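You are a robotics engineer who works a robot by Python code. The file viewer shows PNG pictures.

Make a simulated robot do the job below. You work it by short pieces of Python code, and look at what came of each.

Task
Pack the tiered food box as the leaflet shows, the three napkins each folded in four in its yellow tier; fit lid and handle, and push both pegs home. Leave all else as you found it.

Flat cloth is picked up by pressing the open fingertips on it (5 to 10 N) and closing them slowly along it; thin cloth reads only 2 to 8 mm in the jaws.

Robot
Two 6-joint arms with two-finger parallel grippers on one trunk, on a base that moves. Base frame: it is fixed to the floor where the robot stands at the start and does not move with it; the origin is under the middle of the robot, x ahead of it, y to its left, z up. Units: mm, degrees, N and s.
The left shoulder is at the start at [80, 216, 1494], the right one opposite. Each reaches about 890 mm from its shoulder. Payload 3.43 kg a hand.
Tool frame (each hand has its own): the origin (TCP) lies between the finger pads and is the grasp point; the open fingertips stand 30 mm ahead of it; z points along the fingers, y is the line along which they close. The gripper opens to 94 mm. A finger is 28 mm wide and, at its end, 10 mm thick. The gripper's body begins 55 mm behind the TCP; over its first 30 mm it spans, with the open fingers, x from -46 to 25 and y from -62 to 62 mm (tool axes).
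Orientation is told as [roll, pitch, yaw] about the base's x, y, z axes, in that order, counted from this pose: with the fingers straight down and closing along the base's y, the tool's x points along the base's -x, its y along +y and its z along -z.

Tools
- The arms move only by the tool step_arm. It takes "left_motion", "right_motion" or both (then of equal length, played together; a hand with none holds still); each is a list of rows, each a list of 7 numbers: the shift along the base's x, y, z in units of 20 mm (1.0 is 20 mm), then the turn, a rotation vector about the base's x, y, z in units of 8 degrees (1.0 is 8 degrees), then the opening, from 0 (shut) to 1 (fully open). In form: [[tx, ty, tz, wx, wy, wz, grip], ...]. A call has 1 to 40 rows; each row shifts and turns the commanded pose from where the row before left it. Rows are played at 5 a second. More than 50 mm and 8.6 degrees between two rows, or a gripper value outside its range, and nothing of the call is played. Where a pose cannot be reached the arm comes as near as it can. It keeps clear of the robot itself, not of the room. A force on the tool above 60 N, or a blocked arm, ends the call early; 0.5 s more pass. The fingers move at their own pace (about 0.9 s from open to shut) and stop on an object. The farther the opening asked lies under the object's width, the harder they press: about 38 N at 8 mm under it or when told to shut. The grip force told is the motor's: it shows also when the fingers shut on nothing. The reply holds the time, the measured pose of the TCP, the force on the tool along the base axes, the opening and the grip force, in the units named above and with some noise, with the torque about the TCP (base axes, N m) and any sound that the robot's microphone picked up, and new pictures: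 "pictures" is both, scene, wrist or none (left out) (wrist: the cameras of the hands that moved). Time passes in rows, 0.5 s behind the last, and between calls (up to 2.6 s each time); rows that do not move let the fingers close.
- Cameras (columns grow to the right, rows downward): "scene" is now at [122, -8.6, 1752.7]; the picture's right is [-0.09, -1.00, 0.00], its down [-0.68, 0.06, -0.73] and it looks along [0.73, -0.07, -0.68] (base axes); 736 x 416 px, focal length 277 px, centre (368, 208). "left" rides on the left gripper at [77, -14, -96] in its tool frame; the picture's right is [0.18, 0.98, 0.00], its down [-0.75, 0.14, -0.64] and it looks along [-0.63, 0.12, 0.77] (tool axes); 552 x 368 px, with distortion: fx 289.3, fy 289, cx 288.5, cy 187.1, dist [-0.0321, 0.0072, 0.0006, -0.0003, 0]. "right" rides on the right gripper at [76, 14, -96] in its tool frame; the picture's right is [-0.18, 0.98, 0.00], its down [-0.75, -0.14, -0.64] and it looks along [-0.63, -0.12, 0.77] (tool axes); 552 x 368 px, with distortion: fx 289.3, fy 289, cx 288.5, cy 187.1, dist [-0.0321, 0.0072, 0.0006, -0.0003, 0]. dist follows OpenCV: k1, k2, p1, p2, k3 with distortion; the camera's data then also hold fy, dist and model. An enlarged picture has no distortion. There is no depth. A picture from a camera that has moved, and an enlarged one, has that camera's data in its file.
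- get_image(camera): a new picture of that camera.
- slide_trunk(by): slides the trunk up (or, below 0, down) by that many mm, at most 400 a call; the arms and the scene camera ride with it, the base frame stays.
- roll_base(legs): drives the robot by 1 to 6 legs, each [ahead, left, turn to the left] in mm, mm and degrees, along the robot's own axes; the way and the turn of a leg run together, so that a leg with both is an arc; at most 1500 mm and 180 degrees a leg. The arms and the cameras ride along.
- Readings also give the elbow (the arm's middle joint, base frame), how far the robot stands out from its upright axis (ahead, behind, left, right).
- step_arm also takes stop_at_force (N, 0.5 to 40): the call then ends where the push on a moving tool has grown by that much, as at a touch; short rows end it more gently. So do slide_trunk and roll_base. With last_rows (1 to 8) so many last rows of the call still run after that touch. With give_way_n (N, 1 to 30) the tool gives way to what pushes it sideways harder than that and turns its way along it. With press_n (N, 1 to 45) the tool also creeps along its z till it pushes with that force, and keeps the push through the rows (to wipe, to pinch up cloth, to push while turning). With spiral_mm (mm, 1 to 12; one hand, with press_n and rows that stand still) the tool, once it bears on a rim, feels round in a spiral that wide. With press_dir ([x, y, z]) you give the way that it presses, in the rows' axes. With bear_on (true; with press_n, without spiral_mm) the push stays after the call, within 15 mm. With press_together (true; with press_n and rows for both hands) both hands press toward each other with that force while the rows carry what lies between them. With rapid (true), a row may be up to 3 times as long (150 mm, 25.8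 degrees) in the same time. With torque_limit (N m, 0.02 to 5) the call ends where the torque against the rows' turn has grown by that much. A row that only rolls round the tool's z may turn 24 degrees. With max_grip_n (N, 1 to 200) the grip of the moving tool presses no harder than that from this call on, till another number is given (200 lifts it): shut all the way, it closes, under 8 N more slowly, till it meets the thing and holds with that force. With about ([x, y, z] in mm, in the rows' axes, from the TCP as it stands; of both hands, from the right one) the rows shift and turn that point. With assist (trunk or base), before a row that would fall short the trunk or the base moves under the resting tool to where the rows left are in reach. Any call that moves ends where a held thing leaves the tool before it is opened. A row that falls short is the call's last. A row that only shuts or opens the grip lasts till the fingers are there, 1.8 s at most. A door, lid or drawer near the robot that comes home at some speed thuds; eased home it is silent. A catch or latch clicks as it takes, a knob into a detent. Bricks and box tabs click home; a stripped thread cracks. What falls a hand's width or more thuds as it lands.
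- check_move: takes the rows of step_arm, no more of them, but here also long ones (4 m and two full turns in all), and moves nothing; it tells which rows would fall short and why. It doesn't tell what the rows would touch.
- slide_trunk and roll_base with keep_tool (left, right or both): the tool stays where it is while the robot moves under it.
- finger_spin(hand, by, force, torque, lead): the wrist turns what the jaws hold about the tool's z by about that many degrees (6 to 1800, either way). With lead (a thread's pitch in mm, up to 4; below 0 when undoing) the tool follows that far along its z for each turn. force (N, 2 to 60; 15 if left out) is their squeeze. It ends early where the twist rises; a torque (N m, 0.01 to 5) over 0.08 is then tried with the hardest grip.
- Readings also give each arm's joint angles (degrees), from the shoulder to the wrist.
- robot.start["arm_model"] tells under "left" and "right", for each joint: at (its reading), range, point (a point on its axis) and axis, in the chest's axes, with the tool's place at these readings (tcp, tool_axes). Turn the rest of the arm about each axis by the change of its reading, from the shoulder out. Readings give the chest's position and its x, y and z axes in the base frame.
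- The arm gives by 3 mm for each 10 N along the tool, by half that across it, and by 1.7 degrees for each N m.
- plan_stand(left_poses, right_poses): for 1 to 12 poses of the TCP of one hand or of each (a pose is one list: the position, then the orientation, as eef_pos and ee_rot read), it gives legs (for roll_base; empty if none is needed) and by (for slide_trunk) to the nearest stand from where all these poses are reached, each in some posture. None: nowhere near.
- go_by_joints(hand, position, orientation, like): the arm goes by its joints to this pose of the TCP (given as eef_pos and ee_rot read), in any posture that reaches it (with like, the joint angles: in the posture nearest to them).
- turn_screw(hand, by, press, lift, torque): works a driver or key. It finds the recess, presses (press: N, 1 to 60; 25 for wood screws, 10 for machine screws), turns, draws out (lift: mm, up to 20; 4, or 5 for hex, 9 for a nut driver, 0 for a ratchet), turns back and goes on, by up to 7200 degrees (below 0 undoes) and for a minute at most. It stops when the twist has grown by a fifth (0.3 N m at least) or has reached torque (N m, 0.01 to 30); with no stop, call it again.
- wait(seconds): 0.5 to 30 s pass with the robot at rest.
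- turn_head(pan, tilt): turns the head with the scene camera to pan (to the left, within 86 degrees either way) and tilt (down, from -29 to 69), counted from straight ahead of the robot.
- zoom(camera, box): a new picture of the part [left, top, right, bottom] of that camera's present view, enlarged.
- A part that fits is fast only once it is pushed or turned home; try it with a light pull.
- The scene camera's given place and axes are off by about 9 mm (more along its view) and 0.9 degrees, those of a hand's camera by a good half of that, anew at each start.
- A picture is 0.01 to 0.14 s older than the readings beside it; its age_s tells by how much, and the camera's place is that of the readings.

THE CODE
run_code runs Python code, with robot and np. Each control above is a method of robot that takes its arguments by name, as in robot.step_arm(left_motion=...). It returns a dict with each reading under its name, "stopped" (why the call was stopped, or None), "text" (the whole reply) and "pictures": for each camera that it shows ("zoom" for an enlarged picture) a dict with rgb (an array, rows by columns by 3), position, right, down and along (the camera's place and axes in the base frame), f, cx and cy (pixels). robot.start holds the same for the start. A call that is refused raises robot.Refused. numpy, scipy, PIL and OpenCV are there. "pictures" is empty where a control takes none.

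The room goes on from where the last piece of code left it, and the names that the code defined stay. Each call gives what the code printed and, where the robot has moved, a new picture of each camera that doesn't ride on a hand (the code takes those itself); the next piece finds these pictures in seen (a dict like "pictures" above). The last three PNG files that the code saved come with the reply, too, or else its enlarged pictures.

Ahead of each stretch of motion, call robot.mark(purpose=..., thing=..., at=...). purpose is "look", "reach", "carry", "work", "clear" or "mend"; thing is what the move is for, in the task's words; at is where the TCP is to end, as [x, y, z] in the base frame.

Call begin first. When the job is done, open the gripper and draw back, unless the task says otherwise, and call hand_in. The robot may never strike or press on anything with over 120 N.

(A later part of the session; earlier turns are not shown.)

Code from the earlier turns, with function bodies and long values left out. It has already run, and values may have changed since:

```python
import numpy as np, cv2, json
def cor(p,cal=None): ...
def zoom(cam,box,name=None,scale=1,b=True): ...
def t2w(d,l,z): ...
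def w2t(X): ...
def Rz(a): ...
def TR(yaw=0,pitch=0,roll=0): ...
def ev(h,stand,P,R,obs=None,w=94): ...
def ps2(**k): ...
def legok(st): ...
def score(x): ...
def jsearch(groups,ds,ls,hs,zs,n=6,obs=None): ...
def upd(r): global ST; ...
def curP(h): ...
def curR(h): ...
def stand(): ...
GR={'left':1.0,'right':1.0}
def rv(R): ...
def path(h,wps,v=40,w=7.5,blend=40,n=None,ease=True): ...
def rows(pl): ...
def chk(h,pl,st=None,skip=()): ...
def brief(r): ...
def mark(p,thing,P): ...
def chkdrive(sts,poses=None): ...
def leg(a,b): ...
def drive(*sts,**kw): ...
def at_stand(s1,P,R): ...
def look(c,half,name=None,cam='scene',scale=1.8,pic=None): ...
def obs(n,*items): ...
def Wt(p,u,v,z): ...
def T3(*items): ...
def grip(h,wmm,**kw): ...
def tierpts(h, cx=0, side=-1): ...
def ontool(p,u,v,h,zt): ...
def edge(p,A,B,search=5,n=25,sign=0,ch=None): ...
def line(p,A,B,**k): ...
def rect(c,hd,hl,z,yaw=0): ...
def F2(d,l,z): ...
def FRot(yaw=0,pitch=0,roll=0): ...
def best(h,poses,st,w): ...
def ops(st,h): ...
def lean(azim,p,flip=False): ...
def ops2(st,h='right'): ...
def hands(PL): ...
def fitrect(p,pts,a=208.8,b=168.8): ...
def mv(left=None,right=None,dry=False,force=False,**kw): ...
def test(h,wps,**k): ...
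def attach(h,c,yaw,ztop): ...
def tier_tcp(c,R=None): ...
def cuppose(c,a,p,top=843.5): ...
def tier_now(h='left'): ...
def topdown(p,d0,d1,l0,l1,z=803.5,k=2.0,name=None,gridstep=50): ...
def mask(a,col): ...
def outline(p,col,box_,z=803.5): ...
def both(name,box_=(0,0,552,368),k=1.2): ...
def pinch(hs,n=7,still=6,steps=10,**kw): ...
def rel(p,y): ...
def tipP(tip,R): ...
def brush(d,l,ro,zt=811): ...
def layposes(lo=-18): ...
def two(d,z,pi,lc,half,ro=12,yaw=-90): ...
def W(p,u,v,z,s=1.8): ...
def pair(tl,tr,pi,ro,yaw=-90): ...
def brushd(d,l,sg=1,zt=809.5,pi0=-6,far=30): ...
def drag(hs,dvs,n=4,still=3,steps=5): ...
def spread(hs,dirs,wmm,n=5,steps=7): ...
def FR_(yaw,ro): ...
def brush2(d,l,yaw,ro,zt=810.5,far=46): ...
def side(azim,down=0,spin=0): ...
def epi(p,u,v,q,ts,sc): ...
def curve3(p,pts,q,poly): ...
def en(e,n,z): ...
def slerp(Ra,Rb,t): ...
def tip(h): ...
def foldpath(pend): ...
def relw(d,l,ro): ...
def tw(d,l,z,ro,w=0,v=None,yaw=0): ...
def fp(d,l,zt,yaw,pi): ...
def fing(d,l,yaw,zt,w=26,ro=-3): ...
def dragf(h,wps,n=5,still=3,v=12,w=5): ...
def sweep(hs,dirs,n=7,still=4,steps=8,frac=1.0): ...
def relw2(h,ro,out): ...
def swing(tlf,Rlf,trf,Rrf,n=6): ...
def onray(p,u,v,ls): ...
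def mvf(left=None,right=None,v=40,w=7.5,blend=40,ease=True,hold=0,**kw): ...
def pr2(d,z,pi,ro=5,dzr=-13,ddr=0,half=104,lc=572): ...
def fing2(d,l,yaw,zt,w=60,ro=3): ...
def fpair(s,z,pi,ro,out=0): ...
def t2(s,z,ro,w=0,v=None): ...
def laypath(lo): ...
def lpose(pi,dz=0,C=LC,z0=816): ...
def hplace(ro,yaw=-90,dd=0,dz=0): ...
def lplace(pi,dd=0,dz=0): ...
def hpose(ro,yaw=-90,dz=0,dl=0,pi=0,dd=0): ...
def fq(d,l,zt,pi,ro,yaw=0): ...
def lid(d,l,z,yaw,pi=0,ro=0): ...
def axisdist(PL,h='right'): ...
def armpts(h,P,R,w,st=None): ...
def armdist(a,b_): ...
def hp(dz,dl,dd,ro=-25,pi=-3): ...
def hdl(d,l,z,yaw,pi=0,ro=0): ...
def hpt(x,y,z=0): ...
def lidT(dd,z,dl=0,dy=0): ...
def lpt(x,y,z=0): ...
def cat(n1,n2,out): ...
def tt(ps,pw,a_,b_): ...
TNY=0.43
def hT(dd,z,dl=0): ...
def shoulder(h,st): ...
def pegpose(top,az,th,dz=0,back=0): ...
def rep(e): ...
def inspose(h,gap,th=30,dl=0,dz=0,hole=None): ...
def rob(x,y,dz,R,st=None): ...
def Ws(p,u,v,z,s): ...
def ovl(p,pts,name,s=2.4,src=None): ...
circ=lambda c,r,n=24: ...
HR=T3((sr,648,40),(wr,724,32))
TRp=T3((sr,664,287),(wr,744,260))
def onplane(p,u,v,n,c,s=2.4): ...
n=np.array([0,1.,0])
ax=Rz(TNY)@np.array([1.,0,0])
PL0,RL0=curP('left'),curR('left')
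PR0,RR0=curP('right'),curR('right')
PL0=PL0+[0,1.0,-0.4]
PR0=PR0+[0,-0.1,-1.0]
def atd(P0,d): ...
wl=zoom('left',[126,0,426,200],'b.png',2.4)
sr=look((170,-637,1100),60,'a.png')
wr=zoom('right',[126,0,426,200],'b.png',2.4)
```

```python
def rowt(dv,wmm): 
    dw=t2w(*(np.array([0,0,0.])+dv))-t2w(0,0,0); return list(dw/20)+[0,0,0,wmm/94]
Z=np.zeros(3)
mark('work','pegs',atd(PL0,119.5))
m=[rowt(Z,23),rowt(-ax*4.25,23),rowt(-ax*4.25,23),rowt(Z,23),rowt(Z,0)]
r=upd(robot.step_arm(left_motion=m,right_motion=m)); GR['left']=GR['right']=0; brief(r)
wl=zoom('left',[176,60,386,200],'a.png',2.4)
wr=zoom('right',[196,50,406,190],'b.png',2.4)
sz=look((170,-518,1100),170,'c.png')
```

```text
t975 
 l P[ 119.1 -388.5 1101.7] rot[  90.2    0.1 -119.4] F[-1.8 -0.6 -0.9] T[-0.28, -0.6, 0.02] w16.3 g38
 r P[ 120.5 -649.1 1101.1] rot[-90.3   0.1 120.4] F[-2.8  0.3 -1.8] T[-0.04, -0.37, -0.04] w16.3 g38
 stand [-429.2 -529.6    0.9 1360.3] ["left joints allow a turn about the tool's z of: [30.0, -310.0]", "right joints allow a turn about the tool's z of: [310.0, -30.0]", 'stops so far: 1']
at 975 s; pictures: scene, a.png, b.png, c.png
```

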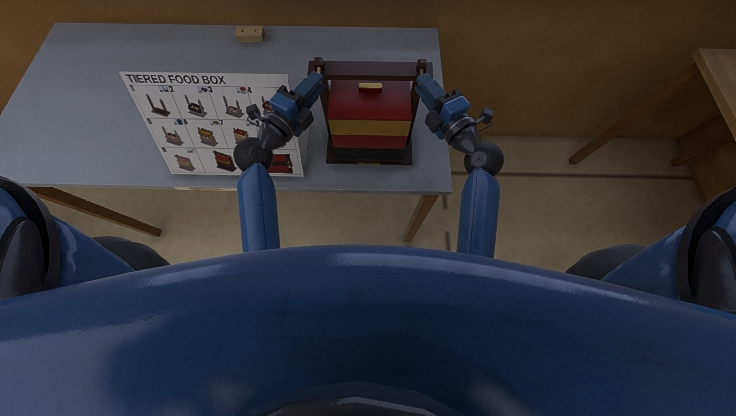

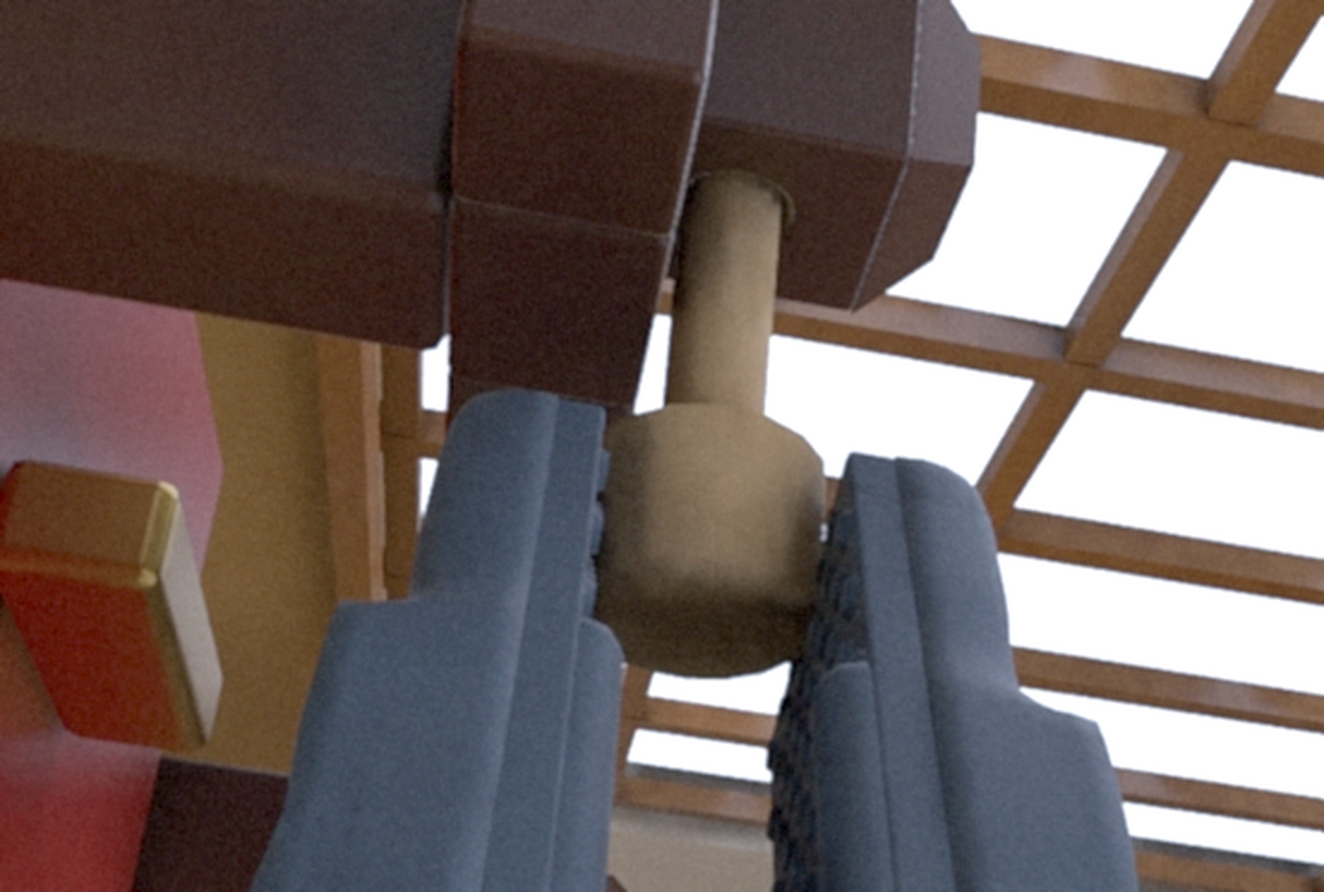

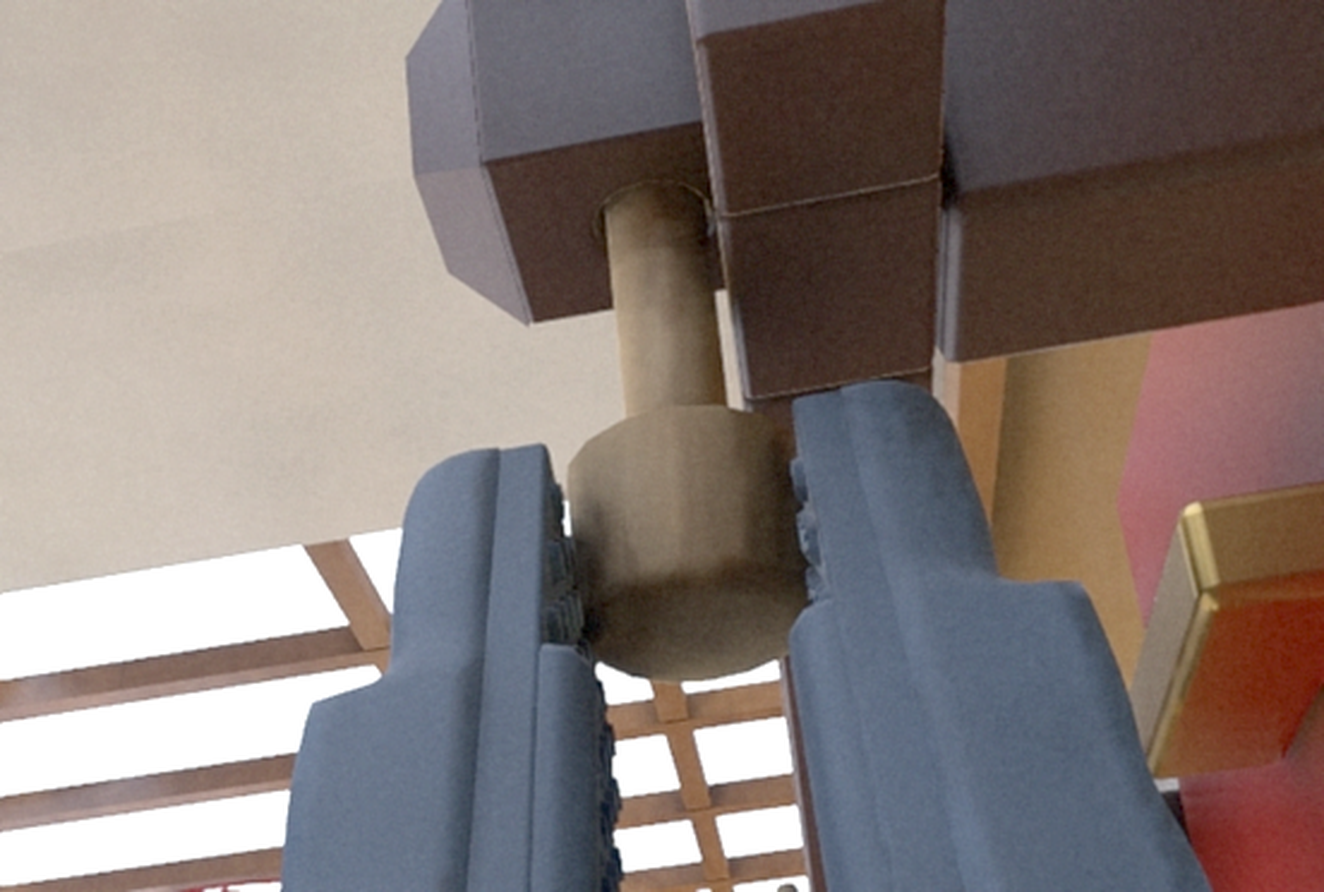

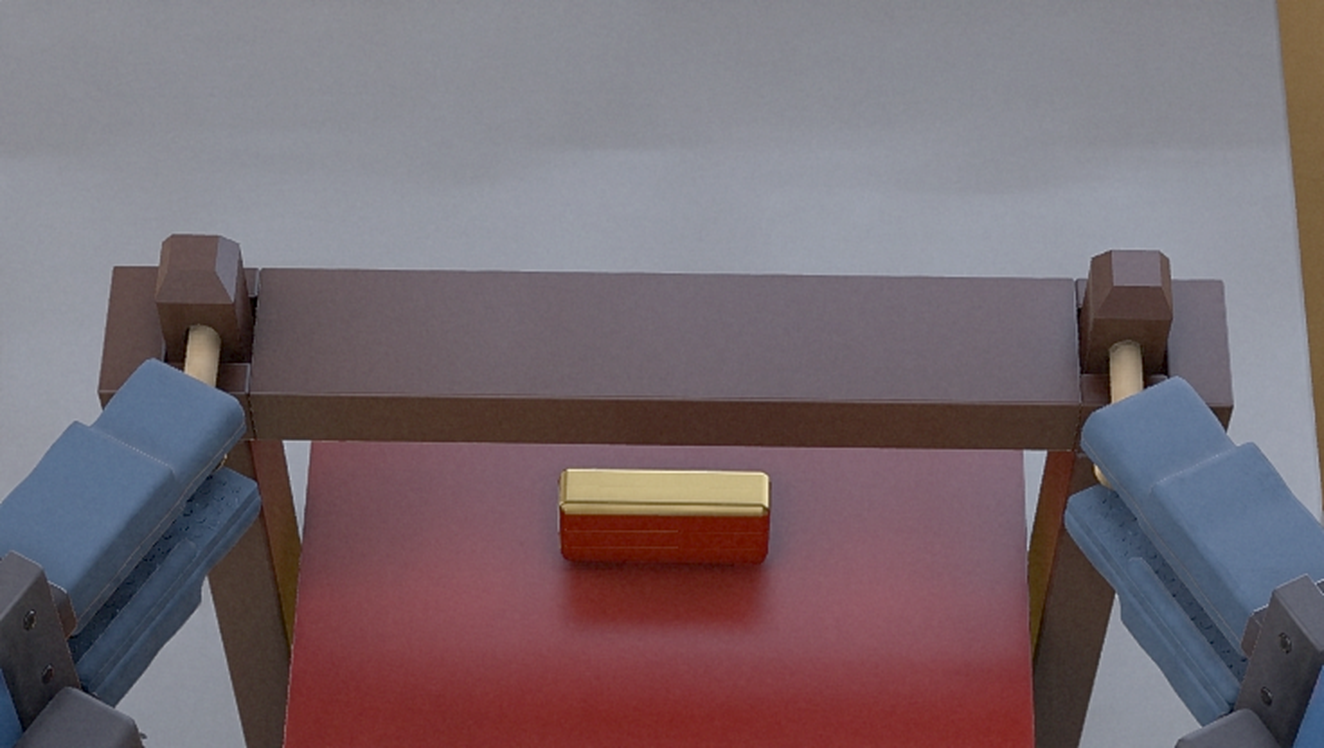

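```python
print('L head front',onplane(wl,714,404,n,[0,-389.9,0]),'handle',onplane(wl,668,234,n,[0,-388.4,0]), onplane(wl,453,198,n,[0,-388.4,0]))
print('R head front',onplane(wr,686,405,n,[0,-645.5,0]),'handle',onplane(wr,724,216,n,[0,-647,0]), onplane(wr,938,177,n,[0,-647,0]))
print('handle front top edge from scene',Wt(sz,252,394,1096.3),Wt(sz,1080,403,1096.3),'rear',Wt(sz,260,268,1096.3),Wt(sz,1076,279,1096.3))
print('tenon tops',Wt(sz,200,251,1120),Wt(sz,1135,268,1120))
base0=look((110,-518,810),170,'a.png')
```

```text
L head front [ 153.3 -389.9 1100.7] handle [ 166.  -388.4 1095.9] [ 165.7 -388.4 1080.3]
R head front [ 154.4 -645.5 1100.8] handle [ 168.7 -647.  1096.3] [ 168.7 -647.  1080.9]
handle front top edge from scene [ 164.4 -412.2 1096.3] [ 167.5 -625.4 1096.3] rear [ 207.5 -410.7 1096.3] [ 209.8 -625.6 1096.3]
tenon tops [ 186.3 -400.8 1120. ] [ 187.3 -636.  1120. ]
at 975 s; pictures: a.png
```

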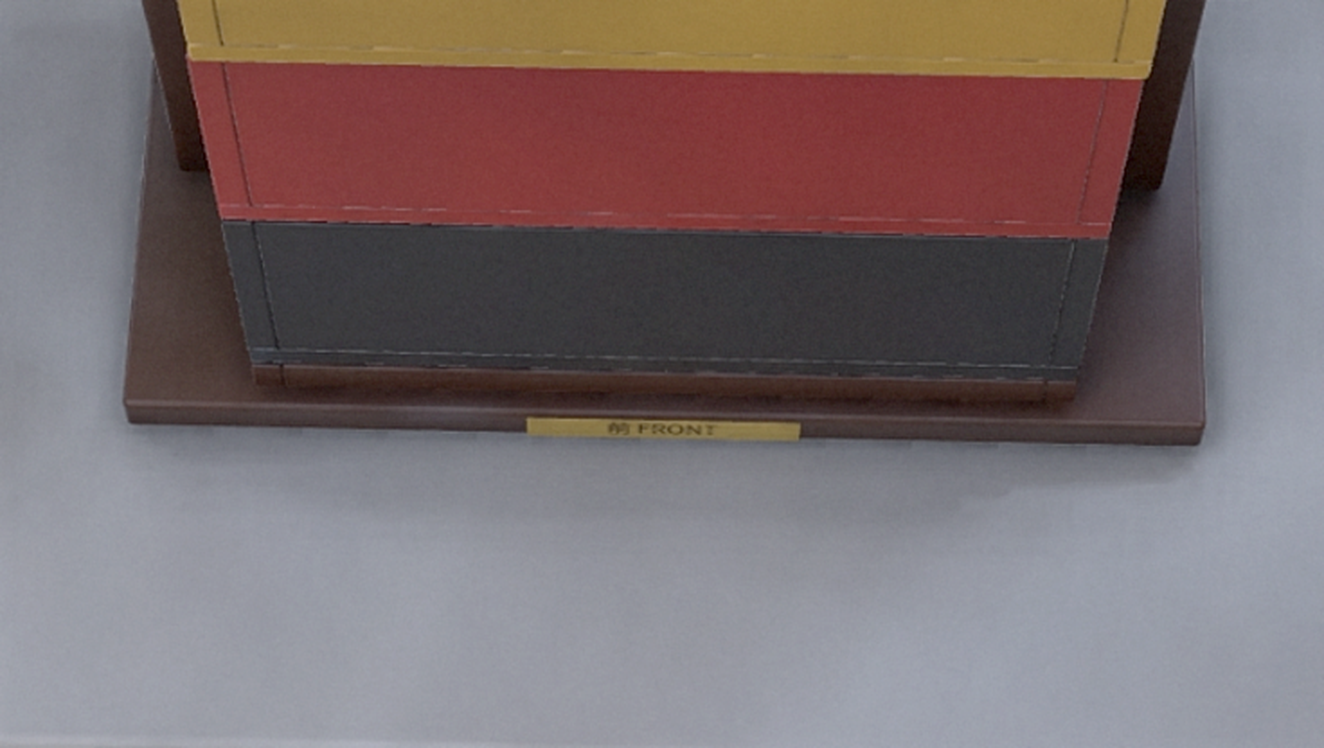

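```python
print('finger corners',Wt(sz,152,360,1119),Wt(sz,1176,378,1118.5))
PL1=curP('left')
mark('work','peg',PL1+ax*12.5)
r=mv(left=[(PL1+ax*15,RL0,0,1.2)],ease=False,stop_at_force=6,skip=('tenL','handle','postL'))
print([l for l in r['text'].split('\n') if 'sound' in l or 'heard' in l or 'click' in l])
wl=zoom('left',[176,60,386,200],'a.png',2.4)
sl=look((175,-399,1100),60,'b.png')
```

```text
finger corners [ 151.2 -392.  1119. ] [ 153.2 -645.1 1118.5]
left rows 13 clear (43, 'black', 13) margin 24 D 404 qend [4.0, -5.0, 0.0, 120.0, 58.0, -42.0, -140.0]
t978 
 l P[ 132.1 -387.4 1101.5] rot[  90.1    0.1 -119.5] F[-6.  -0.5 -2. ] T[-0.34, -0.63, 0.02] w16.3 g39
 r P[ 119.8 -649.  1101. ] rot[-90.3   0.1 120.4] F[-2.6  0.5 -1.9] T[-0.1, -0.28, -0.02] w16.3 g38
 stand [-430.2 -529.5    0.9 1360.3] ["left joints allow a turn about the tool's z of: [30.0, -310.0]", 'stops so far: 1']
[]
at 978 s; pictures: scene, a.png, b.png
```

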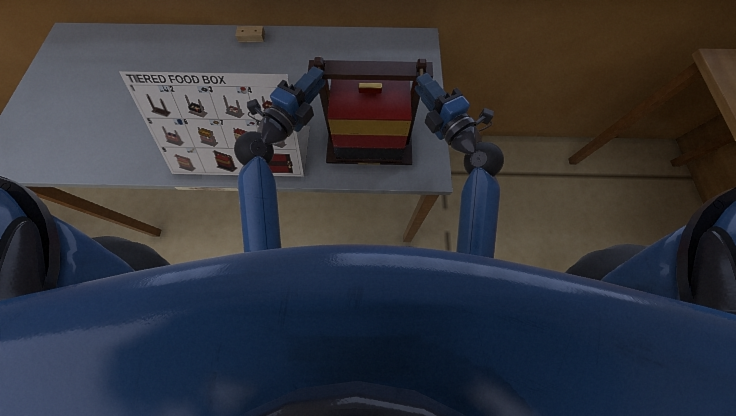

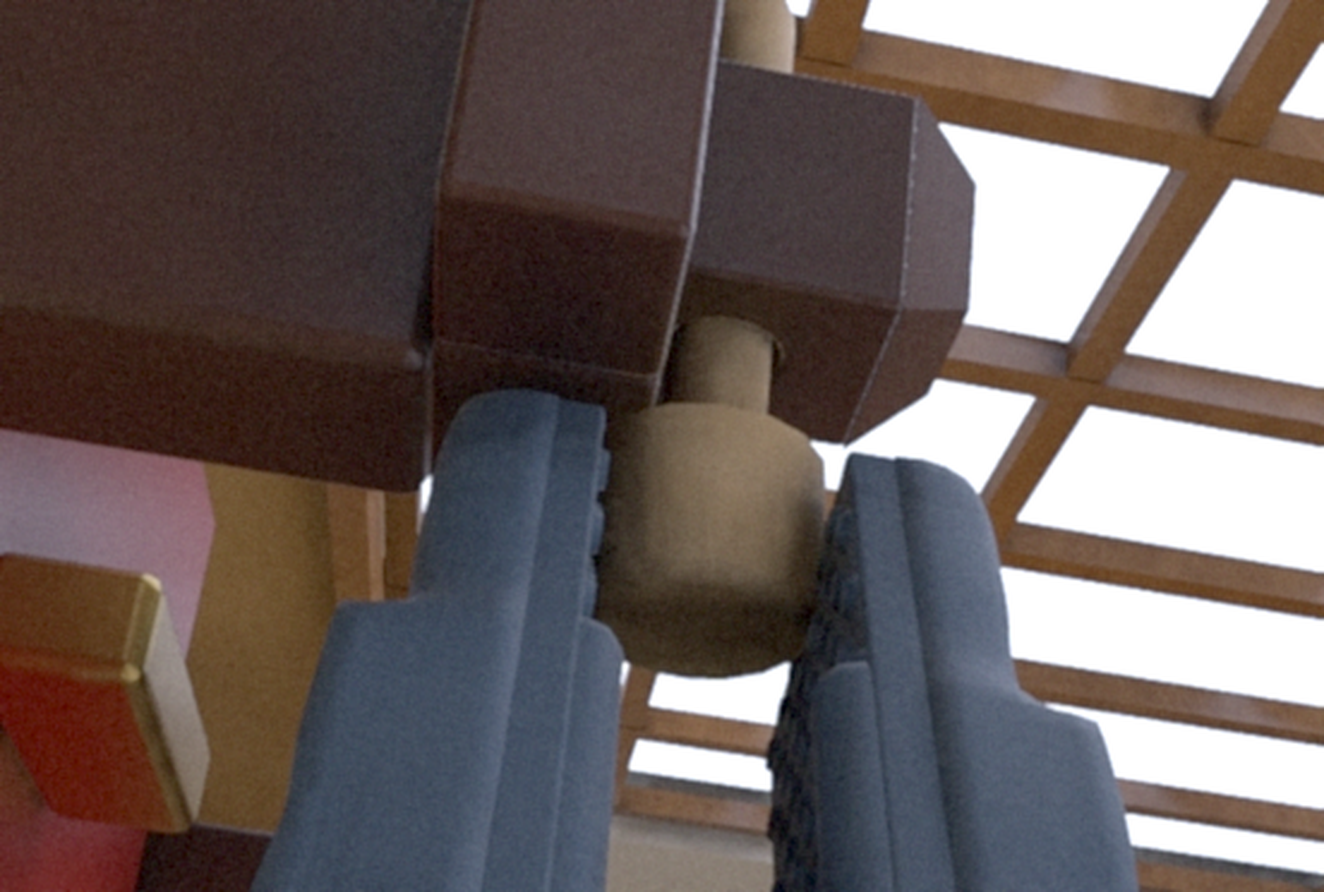

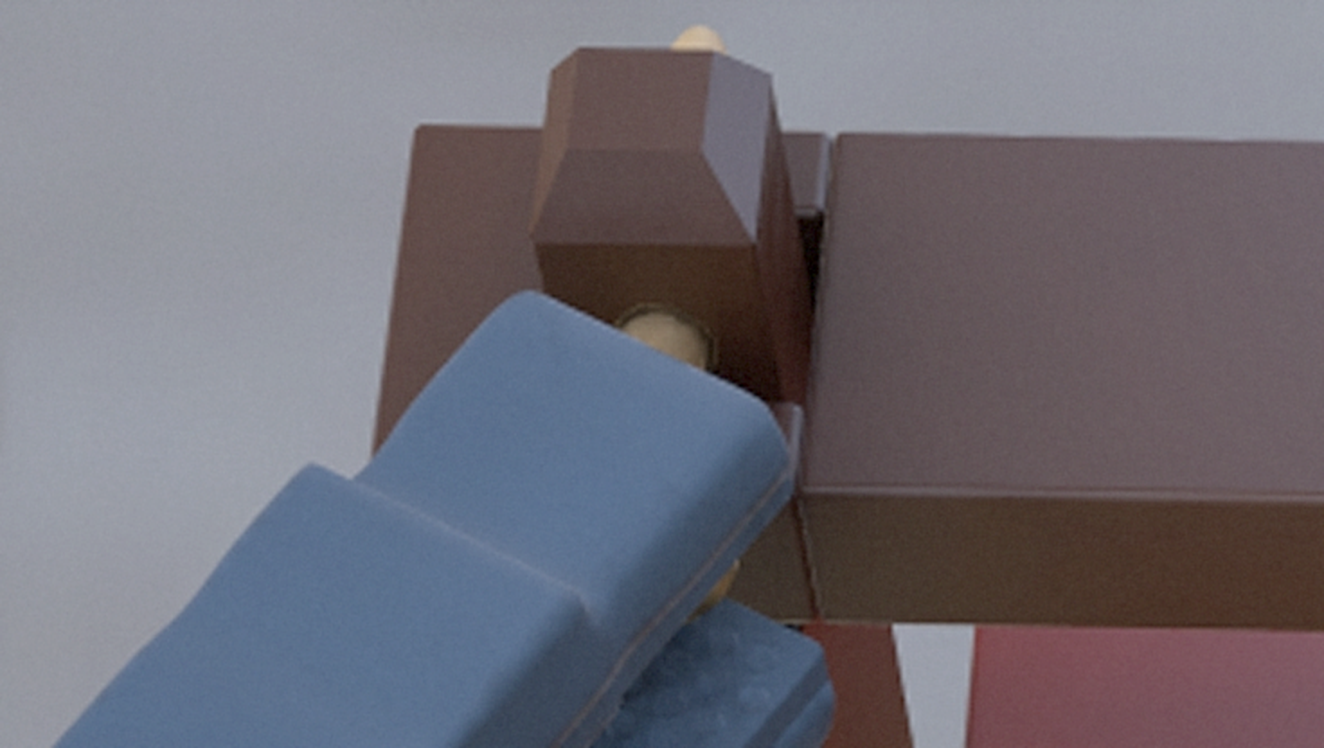

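```python
print('L head front',onplane(wl,714,403,n,[0,-388.9,0]),'handle',onplane(wl,657,376,n,[0,-388.4,0]), onplane(wl,433,340,n,[0,-388.4,0]))
print('handle front top edge',Wt(sl,803,487,1096.3),'rear',Wt(sl,838,133,1096.3),'tenon top',Wt(sl,636,99,1120),'tip',Wt(sl,699,28,1102.5))
print('before: tenon top (same corners)',Wt(sz,196,251,1120))
base1=look((110,-518,810),170,'a.png')
print(Wt(base0,128,422,802.6),Wt(base0,1199,444,802.6))
```

```text
L head front [ 166.4 -388.9 1100.4] handle [ 167.5 -388.4 1096.1] [ 167.3 -388.4 1080.2]
handle front top edge [ 166.  -412.  1096.3] rear [ 208.8 -411.6 1096.3] tenon top [ 185.7 -399.  1120. ] tip [ 214.3 -399.1 1102.5]
before: tenon top (same corners) [ 186.2 -399.8 1120. ]
[  96.4 -380.2  802.6] [  98.1 -656.2  802.6]
at 978 s; pictures: a.png
```

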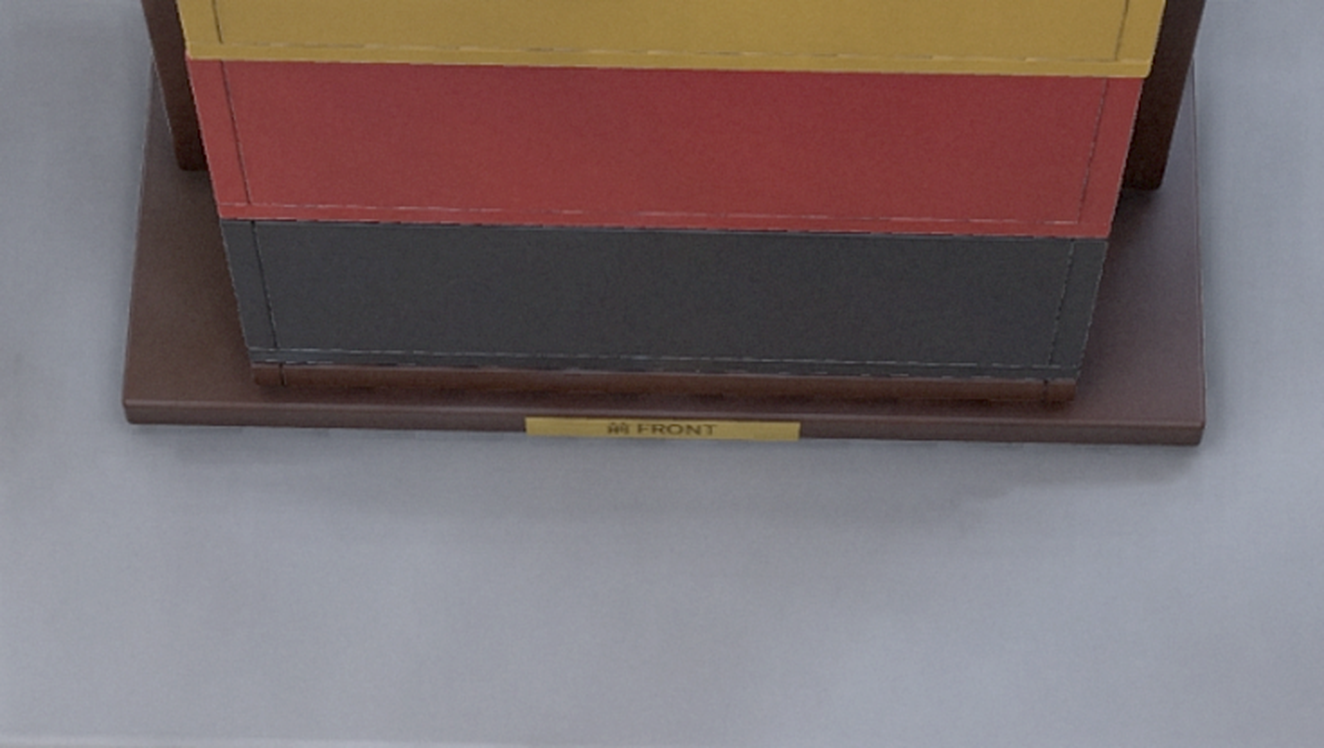

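```python
print(r['text'])
PLh=curP('left')
mark('work','peg',PLh-ax*3)
m=[rowt(-ax*1.2,0)]*4+[rowt(Z,0)]*2
r=upd(robot.step_arm(left_motion=m,stop_at_force=14)); brief(r)
wl2=zoom('left',[176,60,386,200],'a.png',2.4)
sl2=look((175,-399,1100),60,'b.png')
```

```text
time_s: 977.8
left_eef_pos: [700.5, -608.2, 1101.5]
left_ee_rot: [90.1, 0.1, -107.2]
left_contact_force: [-5.7, -1.8, -2.0]
left_ft_torque: [-0.2, -0.69, 0.02]
left_grip_width: 16.3
left_grip_force: 39.0
left_joint angles: [4.0, -4.9, 0.0, 120.7, 57.6, -41.9, -139.6]
left_elbow: [217.0, -637.0, 996.0]
right_eef_pos: [744.2, -866.4, 1101.0]
right_ee_rot: [-90.3, 0.1, 132.7]
right_contact_force: [-2.6, -0.1, -1.9]
right_ft_torque: [-0.04, -0.3, -0.02]
right_grip_width: 16.3
right_grip_force: 38.1
right_joint angles: [2.6, -7.8, 0.0, 123.4, 55.8, -40.1, -138.3]
right_elbow: [297.0, -1061.0, 996.0]
left joints allow a turn about the tool's z of: [30.0, -310.0]
trunk travel left (down, up): [-692.0, 148.0]
robot x, y, heading: [183.0, -862.7, 13.1]
stands out: [600.0, 370.0, 340.0, 370.0]
chest position: [181.3, -866.7, 1360.3]
chest axes: [[0.9738, 0.2274, 0.0008], [-0.2274, 0.9738, 0.0], [-0.0008, -0.0002, 1.0]]
head pan, tilt: [-0.1, 68.8]
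stops so far: 1
t979 
 l P[ 129.3 -387.2 1101.4] rot[  90.2    0.1 -119.9] F[-1.7 -0.9  0.1] T[-0.26, -0.53, 0.02] w16.3 g38
 r P[ 120.5 -649.1 1100.9] rot[-90.3   0.1 120.4] F[-2.8  0.4 -1.4] T[-0.1, -0.32, -0.03] w16.3 g38
 stand [-429.1 -529.6    0.9 1360.3] ["left joints allow a turn about the tool's z of: [30.0, -310.0]", 'stops so far: 1']
at 979 s; pictures: scene, a.png, b.png
```

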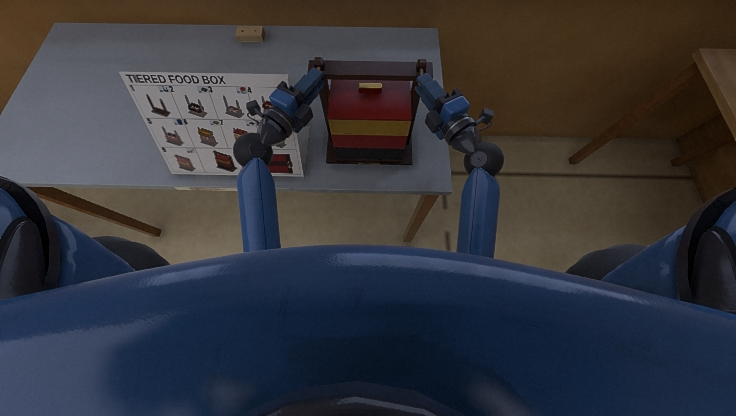

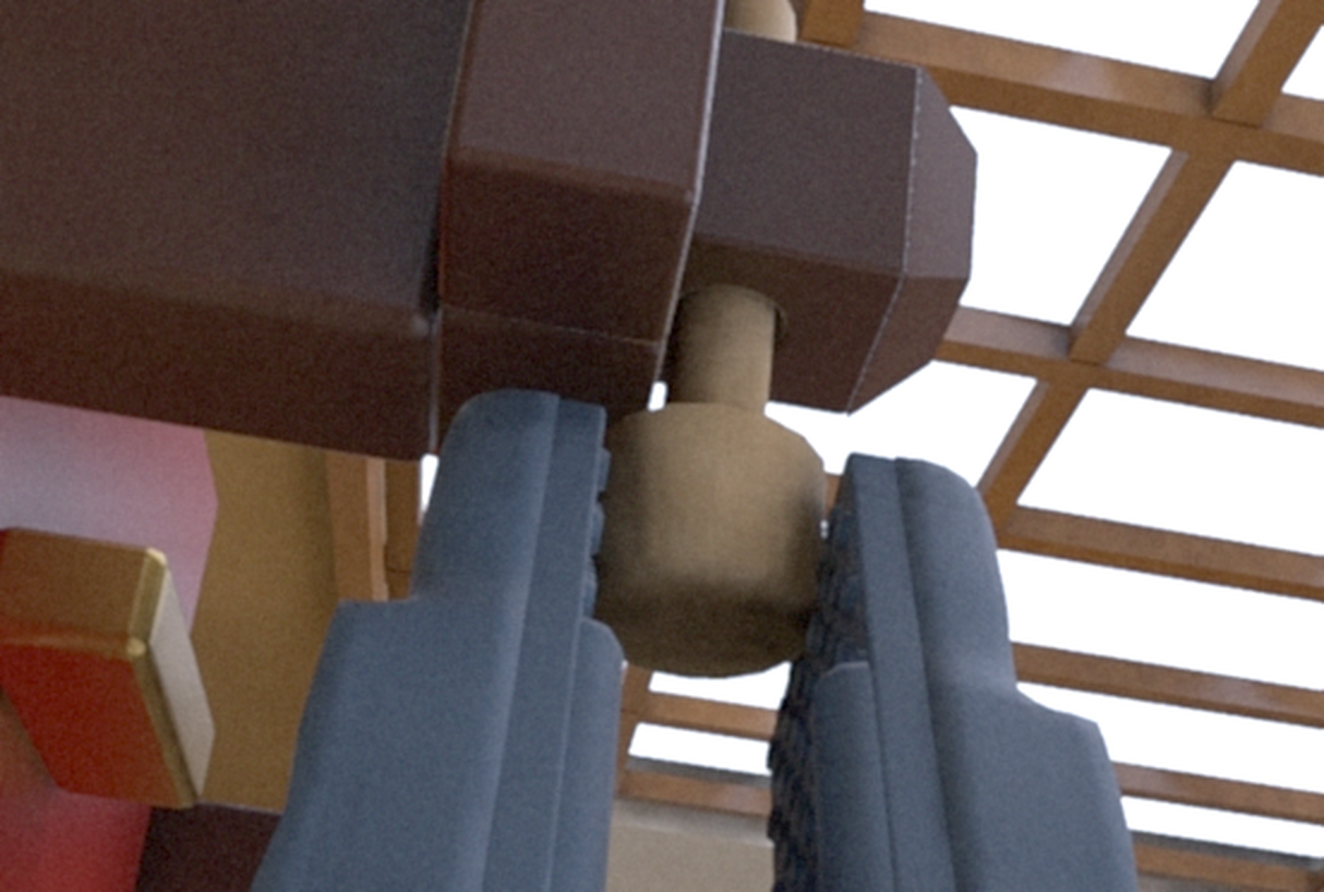

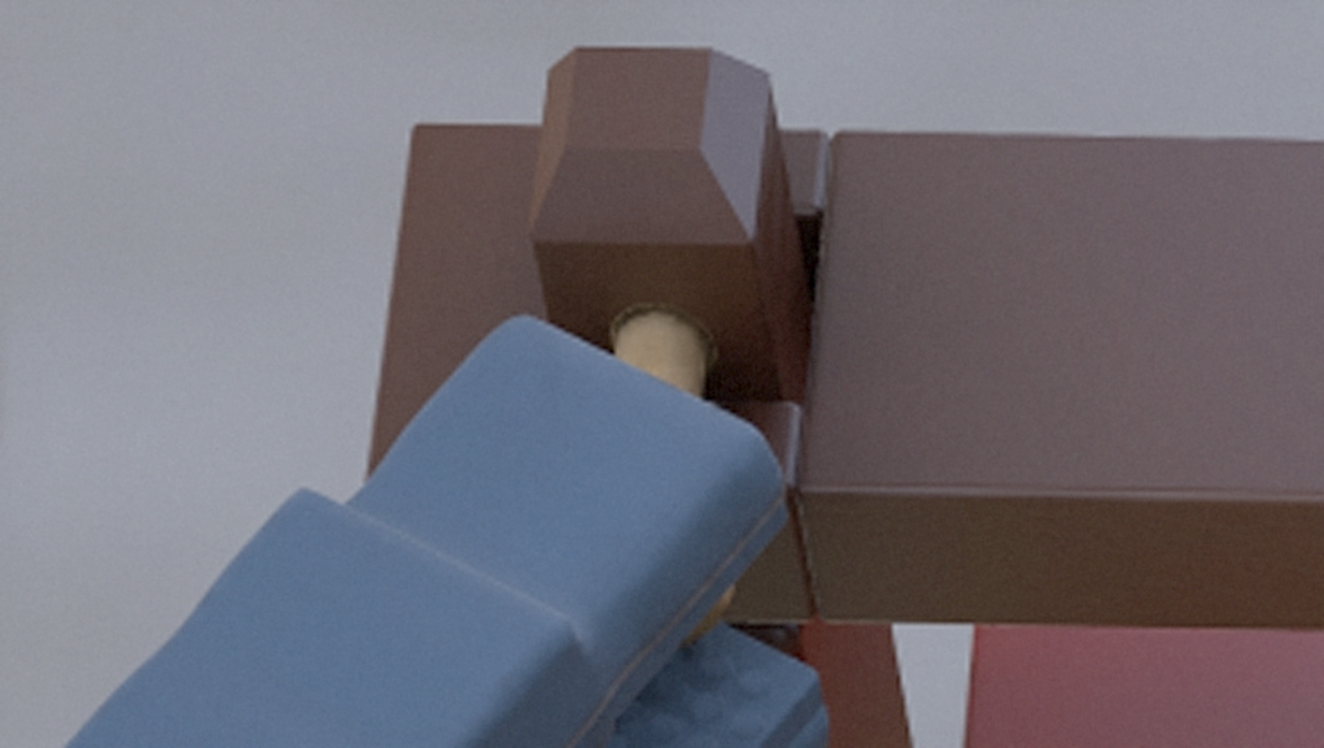

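```python
PR1=curP('right')
mark('work','second peg',PR1+ax*14)
r=mv(right=[(PR1+ax*11,RR0,0,2.5),(PR1+ax*20.5,RR0,0,1.0)],ease=False,blend=0.5,stop_at_force=12,skip=('tenR','handle','postR'))
print([l for l in r['text'].split('\n') if not any(k in l for k in('left_','right_','chest','trunk','head pan'))])
wr=zoom('right',[196,50,406,190],'a.png',2.4)
sr=look((175,-637,1100),60,'b.png')
base1=look((110,-518,810),170,'c.png')
```

```text
right rows 14 clear (38, 'black', 14) margin 24 D 405 qend [3.0, -4.0, 0.0, 120.0, 56.0, -40.0, -138.0]
t982 
 l P[ 128.6 -387.9 1102.1] rot[  90.2    0.1 -120. ] F[-1.9 -1.   0.1] T[-0.24, -0.39, -0.11] w16.3 g38
 r P[ 139.2 -649.9 1101.2] rot[-89.9   0.1 120.9] F[-9.5  0.4 -1.1] T[-0.2, -0.05, -0.01] w15.9 g38
 stand [-430.  -529.9    0.9 1360.3] ["right joints allow a turn about the tool's z of: [310.0, -30.0]", 'stops so far: 1']
['time_s: 982.4', "right joints allow a turn about the tool's z of: [310.0, -30.0]", 'robot x, y, heading: [183.1, -862.7, 13.1]', 'stands out: [600.0, 370.0, 340.0, 370.0]', 'stops so far: 1']
at 982 s; pictures: scene, a.png, b.png, c.png
```

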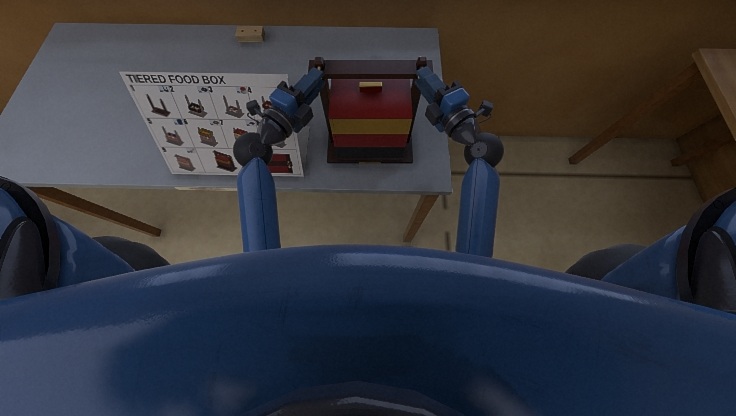

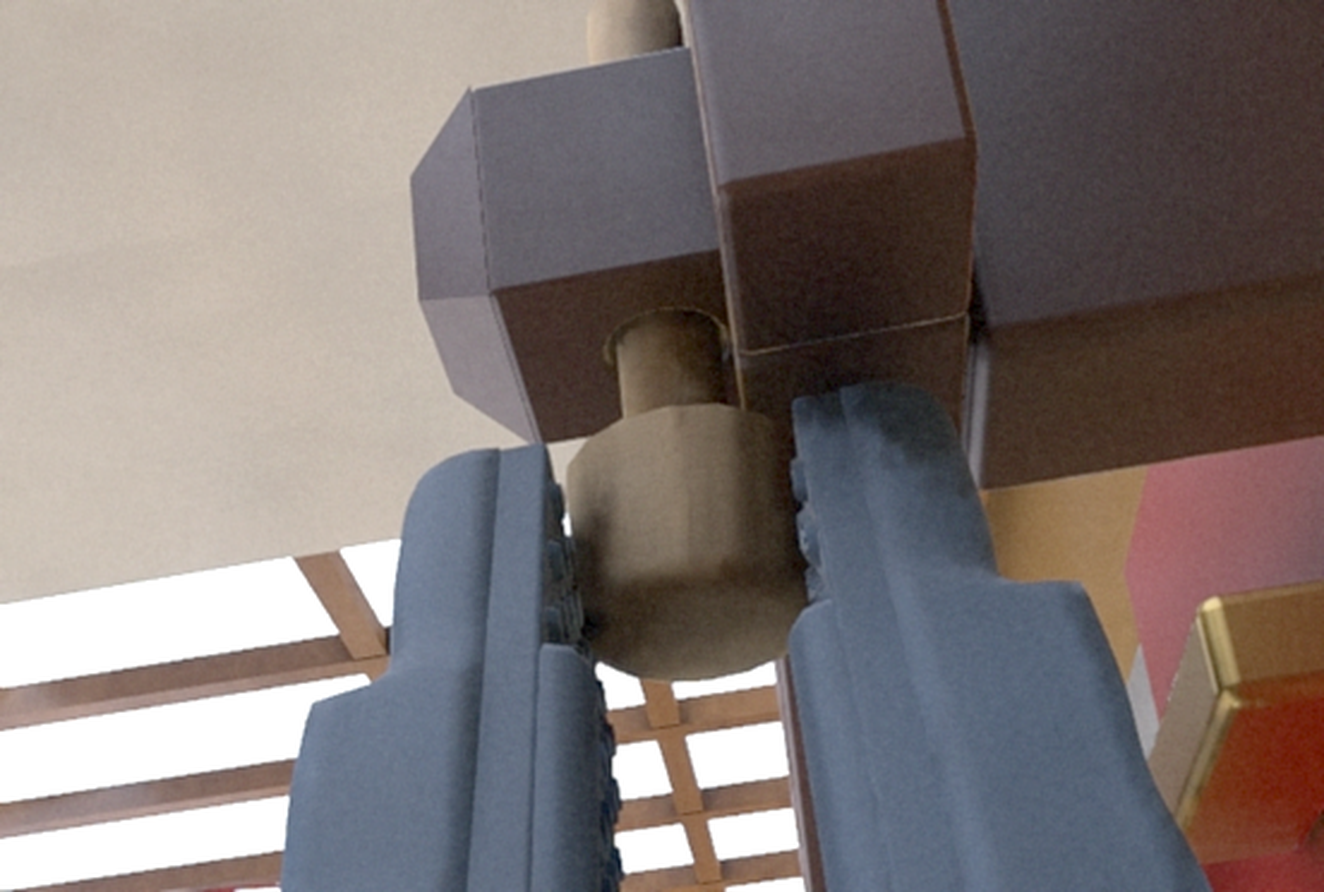

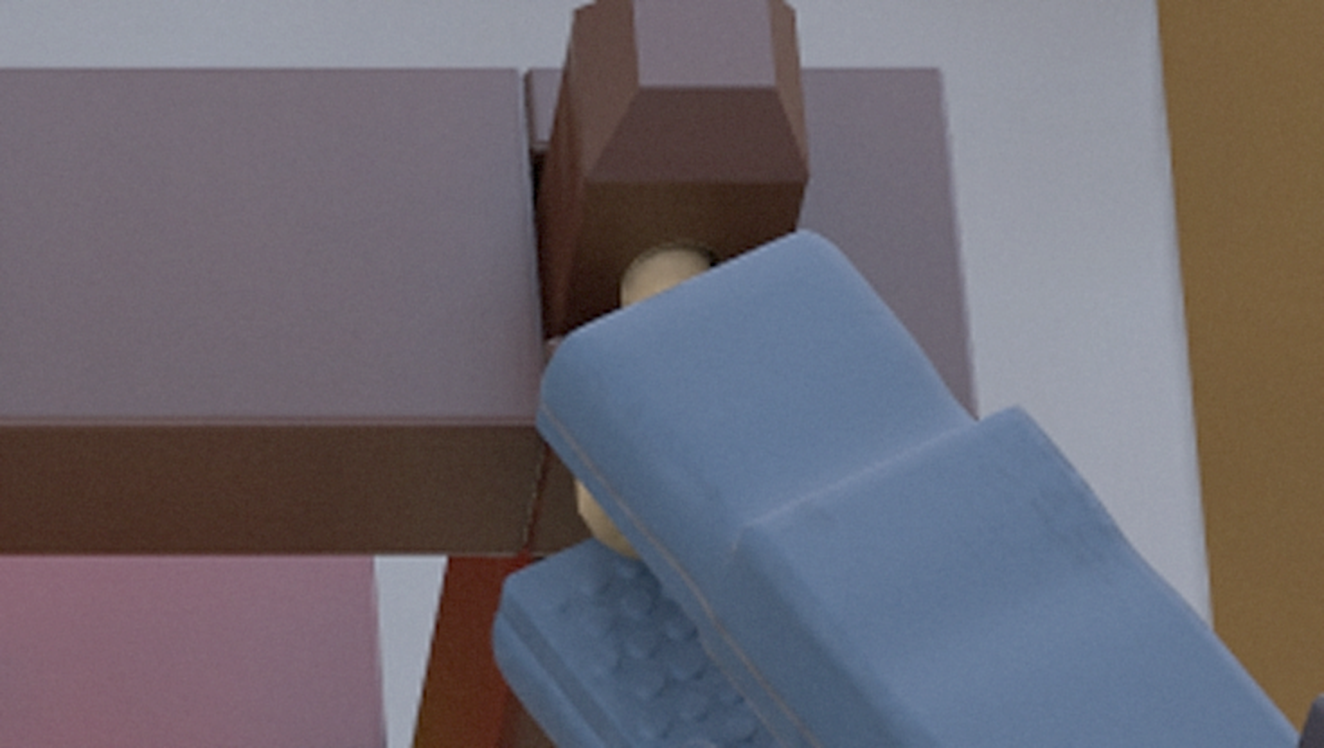

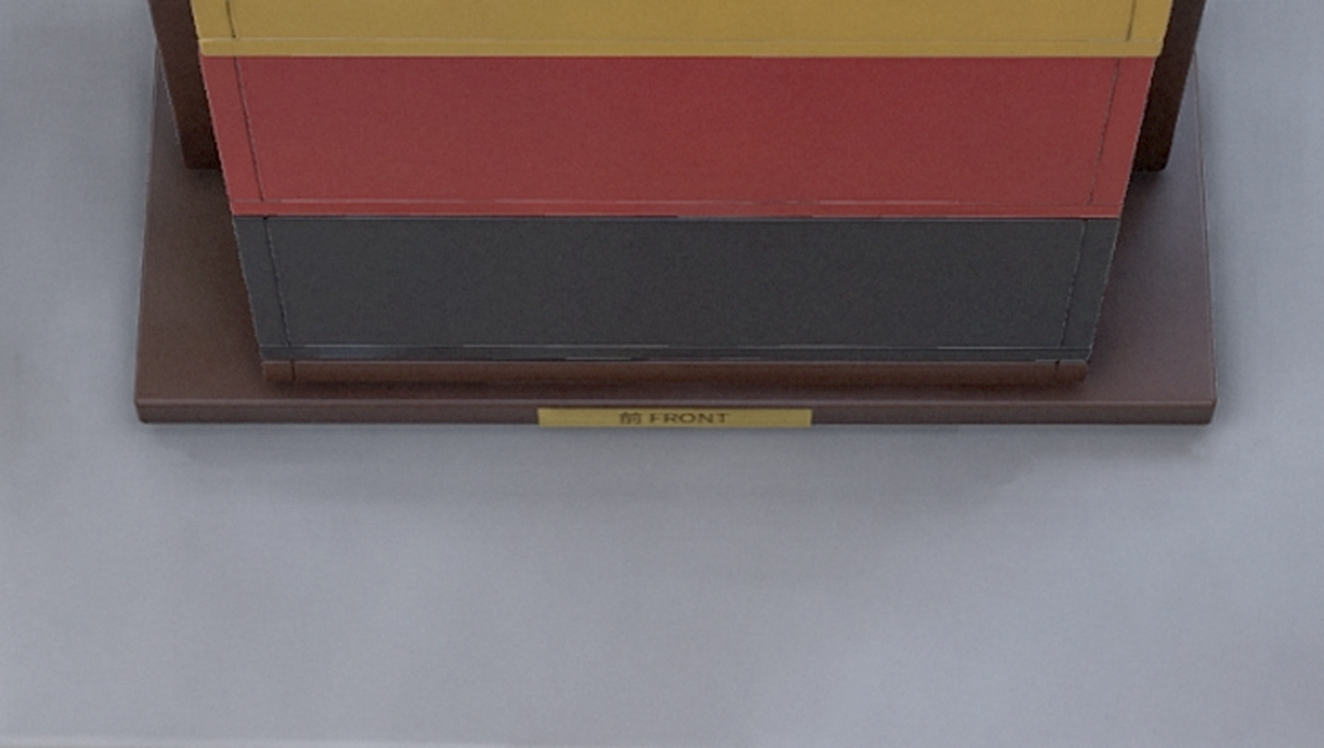

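```python
print('R head front',onplane(wr,690,404,n,[0,-646.5,0]),'handle',onplane(wr,742,354,n,[0,-648,0]), onplane(wr,966,315,n,[0,-648,0]))
print('base',Wt(base1,139,421,802.6),Wt(base1,1210,424,802.6))
PRh=curP('right')
mark('work','second peg',PRh-ax*3)
m=[rowt(-ax*1.25,0)]*4+[rowt(Z,0)]*2
r=upd(robot.step_arm(right_motion=m,stop_at_force=16)); brief(r)
wr2=zoom('right',[196,50,406,190],'a.png',2.4)
sr2=look((175,-637,1100),60,'b.png')
sz=look((180,-518,1100),170,'c.png')
```

```text
R head front [ 172.7 -646.5 1100.6] handle [ 175.  -648.  1096.5] [ 175. -648. 1081.]
base [  96.8 -383.4  802.6] [ 104.  -659.1  802.6]
t984 
 l P[ 129.5 -387.9 1101.6] rot[  90.2    0.1 -120. ] F[-1.6 -1.5  0.4] T[-0.23, -0.42, -0.16] w16.3 g38
 r P[ 137.2 -649.8 1101. ] rot[-90.    0.1 120.7] F[-2.2  1.1 -0.6] T[-0.17, -0.25, -0.04] w15.9 g38
 stand [-429.  -529.8    0.9 1360.3] ["right joints allow a turn about the tool's z of: [310.0, -30.0]", 'stops so far: 1']
at 984 s; pictures: scene, a.png, b.png, c.png
```

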